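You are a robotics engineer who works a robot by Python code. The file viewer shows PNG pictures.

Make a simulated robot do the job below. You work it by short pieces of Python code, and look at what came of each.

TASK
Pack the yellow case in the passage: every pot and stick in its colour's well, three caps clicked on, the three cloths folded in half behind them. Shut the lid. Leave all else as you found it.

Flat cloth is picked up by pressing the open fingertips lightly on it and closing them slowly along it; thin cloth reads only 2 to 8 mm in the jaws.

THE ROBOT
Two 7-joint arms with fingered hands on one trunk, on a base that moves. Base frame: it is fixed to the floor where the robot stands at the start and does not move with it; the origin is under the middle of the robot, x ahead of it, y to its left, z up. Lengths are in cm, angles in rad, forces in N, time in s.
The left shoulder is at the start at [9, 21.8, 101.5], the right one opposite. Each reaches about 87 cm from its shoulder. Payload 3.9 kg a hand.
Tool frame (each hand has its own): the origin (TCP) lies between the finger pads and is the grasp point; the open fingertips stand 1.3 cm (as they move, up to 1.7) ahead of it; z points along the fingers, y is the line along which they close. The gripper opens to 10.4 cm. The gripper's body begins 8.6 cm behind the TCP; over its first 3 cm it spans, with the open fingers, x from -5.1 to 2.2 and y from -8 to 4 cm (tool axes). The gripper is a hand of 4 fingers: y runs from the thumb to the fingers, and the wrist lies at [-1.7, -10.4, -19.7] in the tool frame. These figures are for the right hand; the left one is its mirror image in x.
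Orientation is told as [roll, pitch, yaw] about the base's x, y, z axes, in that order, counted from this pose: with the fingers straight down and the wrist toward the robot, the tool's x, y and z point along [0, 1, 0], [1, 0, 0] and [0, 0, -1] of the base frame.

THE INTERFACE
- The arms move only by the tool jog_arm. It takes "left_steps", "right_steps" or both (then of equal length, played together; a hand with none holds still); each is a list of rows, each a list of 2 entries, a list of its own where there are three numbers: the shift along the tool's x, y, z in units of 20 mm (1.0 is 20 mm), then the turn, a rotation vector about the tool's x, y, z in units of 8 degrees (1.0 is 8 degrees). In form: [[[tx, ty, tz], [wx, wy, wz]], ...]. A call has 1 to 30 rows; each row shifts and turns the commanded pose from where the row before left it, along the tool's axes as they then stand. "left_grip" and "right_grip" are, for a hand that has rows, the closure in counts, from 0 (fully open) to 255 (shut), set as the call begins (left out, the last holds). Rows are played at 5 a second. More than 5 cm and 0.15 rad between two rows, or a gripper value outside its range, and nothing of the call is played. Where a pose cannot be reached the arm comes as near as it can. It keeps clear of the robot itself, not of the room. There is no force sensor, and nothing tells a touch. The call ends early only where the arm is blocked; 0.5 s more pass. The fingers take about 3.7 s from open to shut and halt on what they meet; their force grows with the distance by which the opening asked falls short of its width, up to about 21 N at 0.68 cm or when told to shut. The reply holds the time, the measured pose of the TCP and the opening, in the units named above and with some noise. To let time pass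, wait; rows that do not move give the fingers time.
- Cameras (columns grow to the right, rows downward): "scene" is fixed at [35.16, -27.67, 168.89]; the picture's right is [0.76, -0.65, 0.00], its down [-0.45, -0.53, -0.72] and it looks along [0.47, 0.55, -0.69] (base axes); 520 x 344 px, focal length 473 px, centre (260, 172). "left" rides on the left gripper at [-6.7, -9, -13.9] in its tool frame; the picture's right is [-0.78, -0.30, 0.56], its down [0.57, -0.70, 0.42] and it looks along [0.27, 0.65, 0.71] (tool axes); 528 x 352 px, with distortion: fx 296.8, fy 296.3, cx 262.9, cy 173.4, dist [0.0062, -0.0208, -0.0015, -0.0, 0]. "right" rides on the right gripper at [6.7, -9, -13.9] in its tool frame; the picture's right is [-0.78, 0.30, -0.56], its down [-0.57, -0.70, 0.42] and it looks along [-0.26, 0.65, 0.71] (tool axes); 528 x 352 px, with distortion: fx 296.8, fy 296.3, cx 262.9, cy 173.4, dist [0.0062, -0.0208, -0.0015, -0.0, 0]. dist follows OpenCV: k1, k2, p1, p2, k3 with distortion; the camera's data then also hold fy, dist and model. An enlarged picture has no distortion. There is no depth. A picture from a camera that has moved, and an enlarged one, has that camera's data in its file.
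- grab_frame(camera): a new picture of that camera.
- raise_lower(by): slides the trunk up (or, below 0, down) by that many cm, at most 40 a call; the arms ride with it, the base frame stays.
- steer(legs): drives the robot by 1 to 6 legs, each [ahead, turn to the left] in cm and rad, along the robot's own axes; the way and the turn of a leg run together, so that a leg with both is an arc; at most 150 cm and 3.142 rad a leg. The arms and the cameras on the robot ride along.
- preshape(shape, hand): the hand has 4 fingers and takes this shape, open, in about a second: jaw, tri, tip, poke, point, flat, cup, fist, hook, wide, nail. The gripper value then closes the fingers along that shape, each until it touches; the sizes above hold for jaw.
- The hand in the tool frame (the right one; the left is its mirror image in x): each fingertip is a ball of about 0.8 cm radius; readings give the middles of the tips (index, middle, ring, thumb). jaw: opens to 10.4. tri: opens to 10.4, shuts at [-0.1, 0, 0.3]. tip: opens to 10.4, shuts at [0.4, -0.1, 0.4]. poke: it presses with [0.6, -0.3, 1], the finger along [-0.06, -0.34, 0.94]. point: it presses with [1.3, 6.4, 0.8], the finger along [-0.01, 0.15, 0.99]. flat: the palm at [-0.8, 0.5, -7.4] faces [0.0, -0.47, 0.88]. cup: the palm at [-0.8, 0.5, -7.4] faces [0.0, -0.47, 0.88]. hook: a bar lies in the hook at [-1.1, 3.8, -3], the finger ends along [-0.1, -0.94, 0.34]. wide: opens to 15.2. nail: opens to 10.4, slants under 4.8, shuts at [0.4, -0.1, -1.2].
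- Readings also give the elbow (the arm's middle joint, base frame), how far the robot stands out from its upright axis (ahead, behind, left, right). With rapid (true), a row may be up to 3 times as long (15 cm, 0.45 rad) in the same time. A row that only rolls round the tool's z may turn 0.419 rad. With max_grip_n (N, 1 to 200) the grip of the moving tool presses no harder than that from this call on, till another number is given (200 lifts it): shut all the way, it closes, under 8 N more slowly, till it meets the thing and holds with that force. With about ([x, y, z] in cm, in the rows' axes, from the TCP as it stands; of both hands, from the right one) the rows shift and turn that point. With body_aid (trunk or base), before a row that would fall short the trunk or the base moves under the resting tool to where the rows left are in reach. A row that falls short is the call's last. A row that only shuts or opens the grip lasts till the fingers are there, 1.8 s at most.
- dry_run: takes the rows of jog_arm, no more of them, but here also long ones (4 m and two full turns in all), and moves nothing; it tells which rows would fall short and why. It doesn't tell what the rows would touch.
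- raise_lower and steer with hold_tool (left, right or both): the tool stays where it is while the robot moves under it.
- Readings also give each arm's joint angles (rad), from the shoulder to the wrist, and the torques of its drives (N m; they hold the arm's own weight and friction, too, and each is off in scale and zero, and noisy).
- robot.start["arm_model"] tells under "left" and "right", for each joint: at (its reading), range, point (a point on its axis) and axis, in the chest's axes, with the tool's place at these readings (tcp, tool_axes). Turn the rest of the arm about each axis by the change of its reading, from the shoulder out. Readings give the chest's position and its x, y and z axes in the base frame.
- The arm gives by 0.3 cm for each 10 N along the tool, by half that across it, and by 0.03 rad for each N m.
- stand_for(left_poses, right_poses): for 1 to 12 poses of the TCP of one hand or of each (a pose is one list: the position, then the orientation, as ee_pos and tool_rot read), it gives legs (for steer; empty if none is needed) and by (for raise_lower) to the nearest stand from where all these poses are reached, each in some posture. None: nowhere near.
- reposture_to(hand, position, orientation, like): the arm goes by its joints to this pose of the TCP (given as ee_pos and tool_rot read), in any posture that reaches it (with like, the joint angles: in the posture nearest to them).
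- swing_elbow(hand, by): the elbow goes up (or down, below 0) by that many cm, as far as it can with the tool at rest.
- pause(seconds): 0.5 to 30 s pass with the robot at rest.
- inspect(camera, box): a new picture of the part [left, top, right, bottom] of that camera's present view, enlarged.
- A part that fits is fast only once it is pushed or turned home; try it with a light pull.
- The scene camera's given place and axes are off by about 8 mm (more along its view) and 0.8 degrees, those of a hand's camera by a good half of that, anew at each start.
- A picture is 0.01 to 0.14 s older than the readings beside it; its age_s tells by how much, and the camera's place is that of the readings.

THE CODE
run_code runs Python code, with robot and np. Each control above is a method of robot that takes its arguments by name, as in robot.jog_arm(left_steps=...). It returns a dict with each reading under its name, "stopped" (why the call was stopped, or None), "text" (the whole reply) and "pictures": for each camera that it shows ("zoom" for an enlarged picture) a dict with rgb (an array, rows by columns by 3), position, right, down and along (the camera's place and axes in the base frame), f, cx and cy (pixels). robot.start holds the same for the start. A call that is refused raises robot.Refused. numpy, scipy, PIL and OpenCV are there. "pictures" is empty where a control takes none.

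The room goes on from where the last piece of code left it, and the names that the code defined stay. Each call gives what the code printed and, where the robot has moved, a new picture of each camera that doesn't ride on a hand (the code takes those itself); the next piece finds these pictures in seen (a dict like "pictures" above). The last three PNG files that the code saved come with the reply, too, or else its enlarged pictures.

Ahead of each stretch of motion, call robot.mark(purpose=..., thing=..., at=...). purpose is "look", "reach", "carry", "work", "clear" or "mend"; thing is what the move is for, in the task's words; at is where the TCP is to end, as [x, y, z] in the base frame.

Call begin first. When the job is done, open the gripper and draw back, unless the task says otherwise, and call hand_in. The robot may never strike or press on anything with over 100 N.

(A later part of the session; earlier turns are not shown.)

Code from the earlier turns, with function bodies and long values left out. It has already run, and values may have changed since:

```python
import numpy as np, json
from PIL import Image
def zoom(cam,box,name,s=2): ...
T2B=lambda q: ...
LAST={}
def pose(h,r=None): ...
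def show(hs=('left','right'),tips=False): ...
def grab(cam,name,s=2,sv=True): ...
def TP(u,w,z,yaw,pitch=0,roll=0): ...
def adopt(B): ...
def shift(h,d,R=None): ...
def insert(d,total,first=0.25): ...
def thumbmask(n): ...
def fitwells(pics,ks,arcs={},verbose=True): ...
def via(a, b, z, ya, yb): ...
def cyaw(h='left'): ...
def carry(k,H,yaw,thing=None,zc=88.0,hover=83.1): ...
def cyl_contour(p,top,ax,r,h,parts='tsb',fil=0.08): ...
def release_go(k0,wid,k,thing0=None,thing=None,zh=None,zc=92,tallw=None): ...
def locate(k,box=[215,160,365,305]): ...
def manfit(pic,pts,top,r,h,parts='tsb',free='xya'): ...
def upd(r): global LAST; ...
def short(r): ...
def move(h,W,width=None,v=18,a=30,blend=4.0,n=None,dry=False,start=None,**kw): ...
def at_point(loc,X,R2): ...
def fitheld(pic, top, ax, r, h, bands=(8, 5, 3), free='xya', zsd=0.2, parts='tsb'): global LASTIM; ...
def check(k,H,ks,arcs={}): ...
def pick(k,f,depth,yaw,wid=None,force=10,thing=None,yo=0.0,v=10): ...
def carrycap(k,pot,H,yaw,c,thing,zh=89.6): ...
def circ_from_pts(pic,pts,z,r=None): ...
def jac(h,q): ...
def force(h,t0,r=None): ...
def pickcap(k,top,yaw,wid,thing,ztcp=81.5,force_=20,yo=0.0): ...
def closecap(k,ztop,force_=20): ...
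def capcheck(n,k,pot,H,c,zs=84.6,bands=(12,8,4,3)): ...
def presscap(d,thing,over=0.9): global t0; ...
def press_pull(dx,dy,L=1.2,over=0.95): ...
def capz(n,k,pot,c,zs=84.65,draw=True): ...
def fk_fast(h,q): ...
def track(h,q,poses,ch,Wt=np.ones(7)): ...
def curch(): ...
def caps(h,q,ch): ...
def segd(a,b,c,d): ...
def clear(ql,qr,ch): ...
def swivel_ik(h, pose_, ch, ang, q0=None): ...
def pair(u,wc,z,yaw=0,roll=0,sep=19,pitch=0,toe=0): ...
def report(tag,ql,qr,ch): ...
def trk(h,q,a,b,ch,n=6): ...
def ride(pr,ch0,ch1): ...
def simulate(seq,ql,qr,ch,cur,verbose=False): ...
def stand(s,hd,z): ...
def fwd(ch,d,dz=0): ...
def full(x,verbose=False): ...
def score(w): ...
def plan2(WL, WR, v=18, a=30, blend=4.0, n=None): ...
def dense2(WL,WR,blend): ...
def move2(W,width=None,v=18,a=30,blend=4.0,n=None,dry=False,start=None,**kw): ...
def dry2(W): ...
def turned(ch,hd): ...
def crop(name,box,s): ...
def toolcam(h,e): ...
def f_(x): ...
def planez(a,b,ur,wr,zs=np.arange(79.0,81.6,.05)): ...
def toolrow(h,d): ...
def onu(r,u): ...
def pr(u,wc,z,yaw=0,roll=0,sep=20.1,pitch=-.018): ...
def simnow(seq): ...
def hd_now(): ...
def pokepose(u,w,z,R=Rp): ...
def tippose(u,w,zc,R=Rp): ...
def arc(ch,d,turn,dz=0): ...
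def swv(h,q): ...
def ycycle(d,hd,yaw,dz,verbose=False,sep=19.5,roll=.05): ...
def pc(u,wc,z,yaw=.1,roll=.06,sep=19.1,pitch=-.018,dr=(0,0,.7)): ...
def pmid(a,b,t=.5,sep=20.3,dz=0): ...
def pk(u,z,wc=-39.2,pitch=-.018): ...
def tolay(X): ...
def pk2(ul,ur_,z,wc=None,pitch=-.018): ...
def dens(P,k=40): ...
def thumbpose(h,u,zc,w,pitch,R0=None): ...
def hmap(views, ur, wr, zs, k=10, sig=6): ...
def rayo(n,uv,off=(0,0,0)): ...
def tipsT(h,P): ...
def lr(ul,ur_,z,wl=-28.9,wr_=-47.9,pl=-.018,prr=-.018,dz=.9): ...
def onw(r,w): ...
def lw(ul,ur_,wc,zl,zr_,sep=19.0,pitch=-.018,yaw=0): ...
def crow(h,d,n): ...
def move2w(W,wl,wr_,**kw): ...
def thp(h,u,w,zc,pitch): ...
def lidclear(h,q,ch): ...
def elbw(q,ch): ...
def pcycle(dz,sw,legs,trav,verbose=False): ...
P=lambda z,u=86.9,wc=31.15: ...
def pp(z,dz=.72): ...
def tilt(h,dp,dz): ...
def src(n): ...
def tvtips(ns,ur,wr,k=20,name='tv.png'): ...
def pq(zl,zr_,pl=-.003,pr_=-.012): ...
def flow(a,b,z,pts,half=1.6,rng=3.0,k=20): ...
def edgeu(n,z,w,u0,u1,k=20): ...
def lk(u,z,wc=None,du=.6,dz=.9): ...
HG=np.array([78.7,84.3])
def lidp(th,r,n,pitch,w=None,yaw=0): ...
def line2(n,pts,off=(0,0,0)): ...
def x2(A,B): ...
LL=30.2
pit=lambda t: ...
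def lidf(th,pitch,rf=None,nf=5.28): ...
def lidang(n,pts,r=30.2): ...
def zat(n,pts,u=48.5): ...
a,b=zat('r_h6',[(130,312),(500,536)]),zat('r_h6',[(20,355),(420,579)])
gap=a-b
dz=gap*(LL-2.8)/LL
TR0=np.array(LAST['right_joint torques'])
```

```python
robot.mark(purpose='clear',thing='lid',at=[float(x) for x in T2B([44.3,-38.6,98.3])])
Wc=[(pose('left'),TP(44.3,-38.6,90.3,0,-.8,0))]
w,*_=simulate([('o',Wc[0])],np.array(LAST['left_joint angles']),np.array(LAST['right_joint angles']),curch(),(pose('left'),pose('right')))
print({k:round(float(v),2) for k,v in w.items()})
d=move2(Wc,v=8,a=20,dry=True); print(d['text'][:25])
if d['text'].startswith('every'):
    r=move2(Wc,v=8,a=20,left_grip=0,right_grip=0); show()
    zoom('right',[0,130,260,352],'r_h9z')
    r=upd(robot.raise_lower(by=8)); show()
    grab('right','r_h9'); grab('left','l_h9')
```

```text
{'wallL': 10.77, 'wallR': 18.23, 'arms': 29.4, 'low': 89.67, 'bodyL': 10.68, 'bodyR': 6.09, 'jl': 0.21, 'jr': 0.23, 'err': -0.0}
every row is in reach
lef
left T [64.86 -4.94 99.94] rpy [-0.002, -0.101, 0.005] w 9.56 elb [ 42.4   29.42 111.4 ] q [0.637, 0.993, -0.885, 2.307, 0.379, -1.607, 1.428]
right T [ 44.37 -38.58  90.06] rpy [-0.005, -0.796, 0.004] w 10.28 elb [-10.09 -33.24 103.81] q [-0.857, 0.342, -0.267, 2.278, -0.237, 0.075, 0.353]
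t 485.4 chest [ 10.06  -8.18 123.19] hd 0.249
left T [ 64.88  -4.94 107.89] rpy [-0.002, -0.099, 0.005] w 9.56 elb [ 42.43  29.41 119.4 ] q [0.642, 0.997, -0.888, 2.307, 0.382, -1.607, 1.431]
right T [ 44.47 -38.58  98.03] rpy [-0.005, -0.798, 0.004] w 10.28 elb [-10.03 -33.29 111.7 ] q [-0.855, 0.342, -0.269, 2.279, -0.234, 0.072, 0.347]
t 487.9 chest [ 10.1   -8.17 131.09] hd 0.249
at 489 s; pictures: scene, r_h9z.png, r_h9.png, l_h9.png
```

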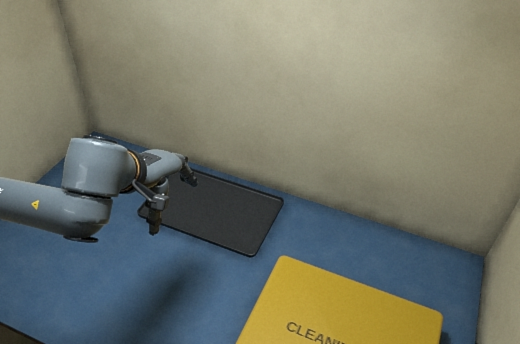

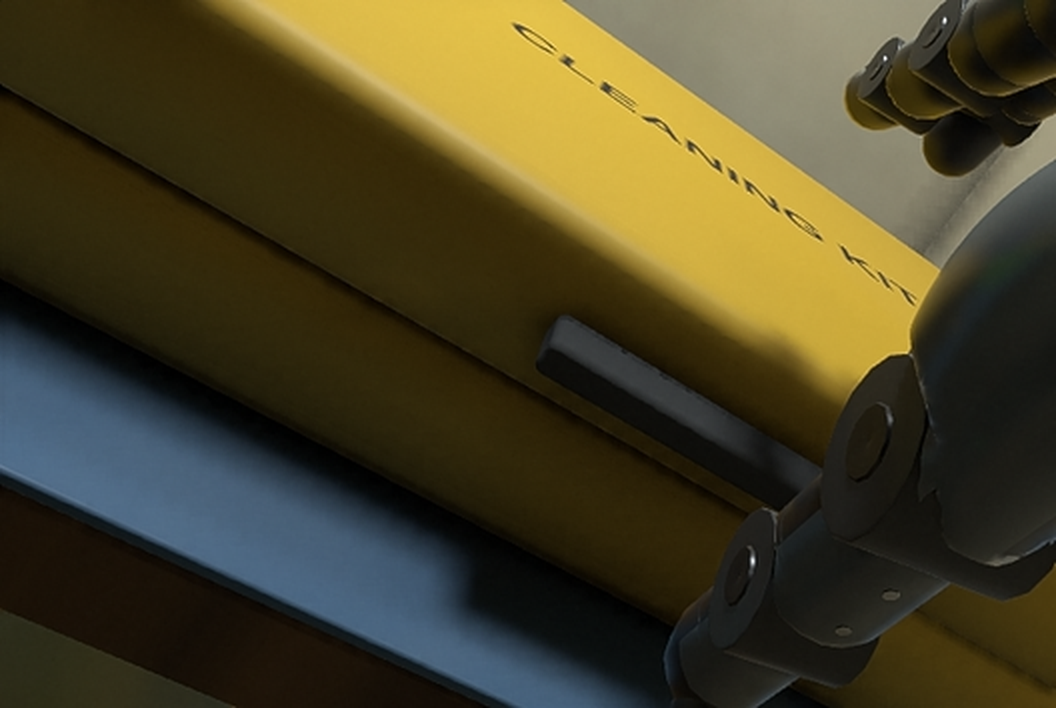

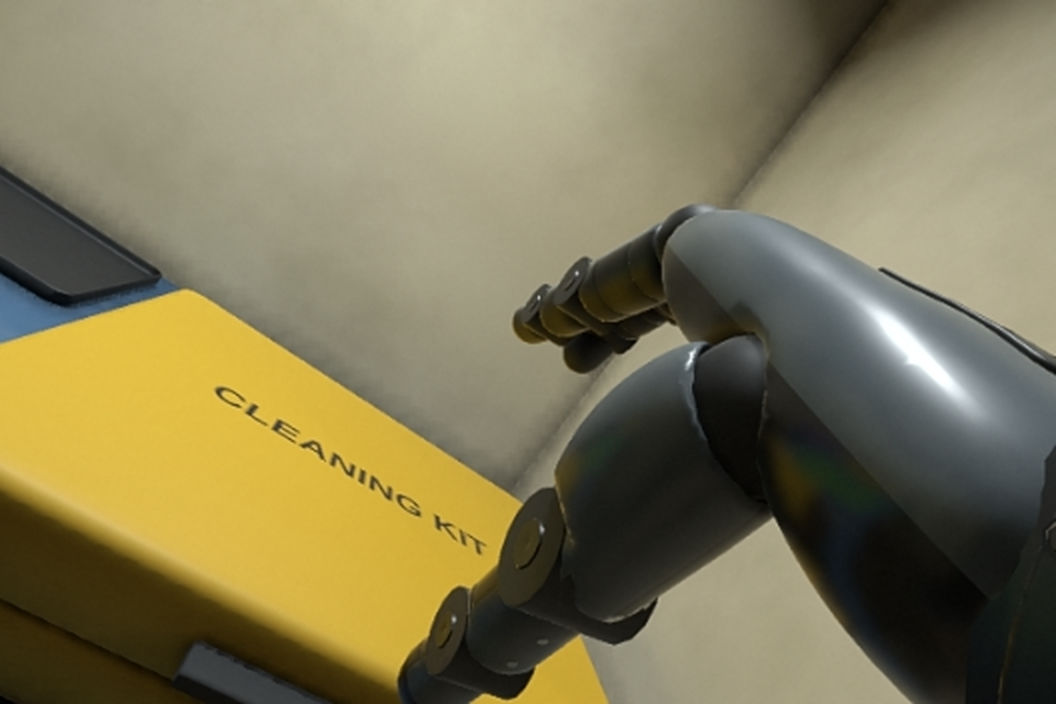

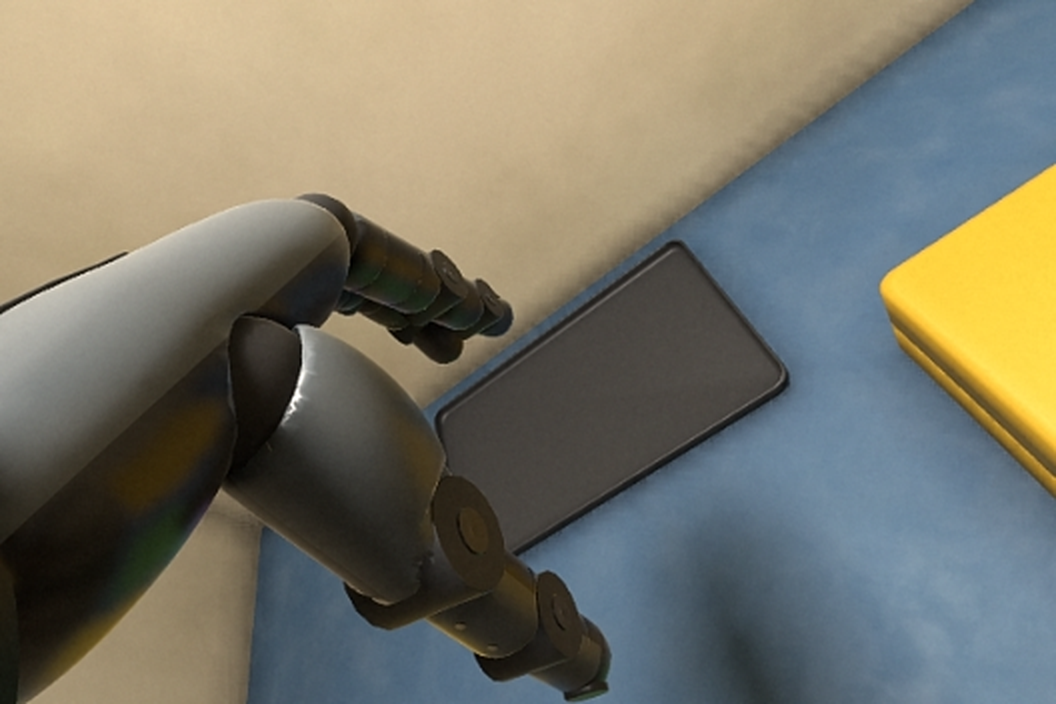

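```python
p0=robot.start['pictures']['scene']; p1=grab('scene','s_end',sv=False)
Image.fromarray(np.hstack([np.asarray(p0['rgb']),np.asarray(p1['rgb'])]).astype(np.uint8)).resize((1820,602)).save('cmp.png')
```

```text
at 491 s; pictures: cmp.png
```

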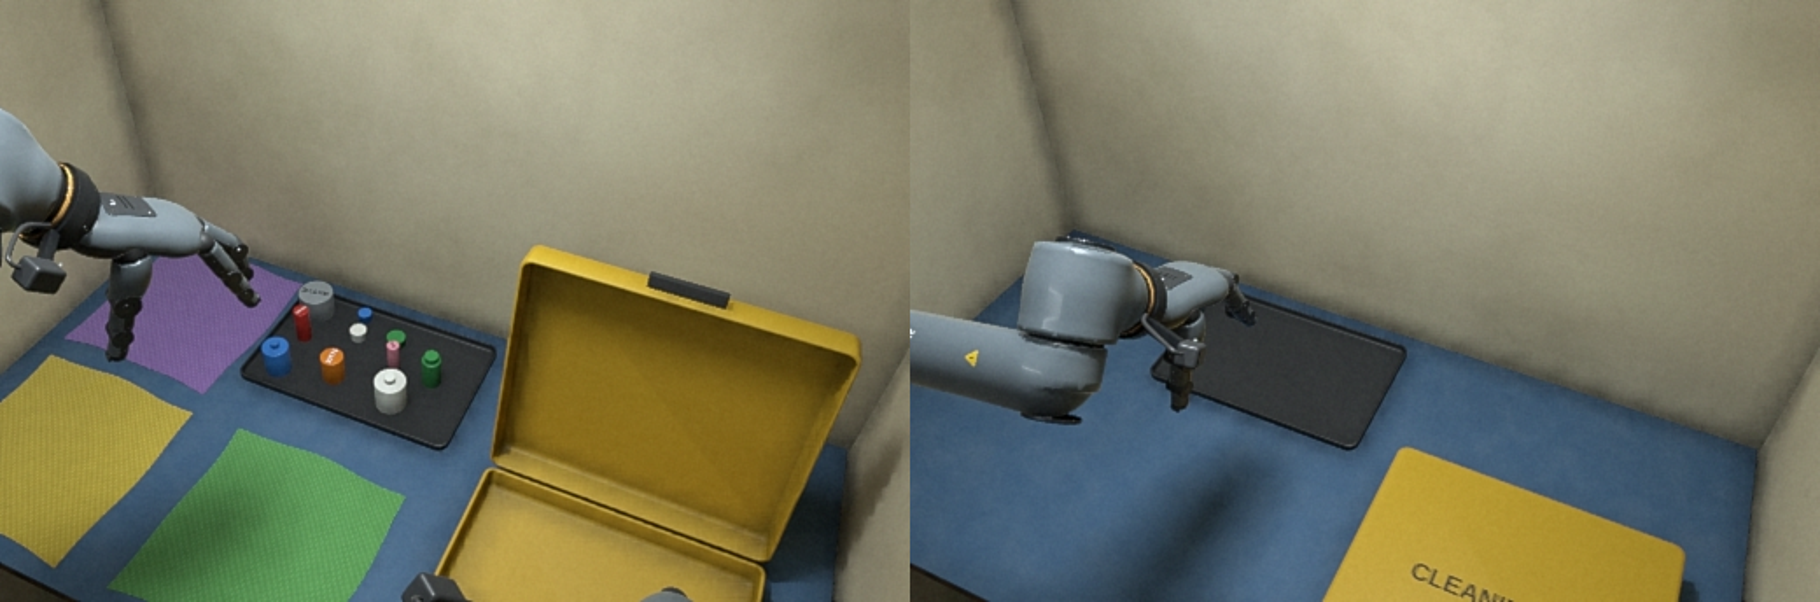

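Request:
hand_in()

```text
Handed in.
```

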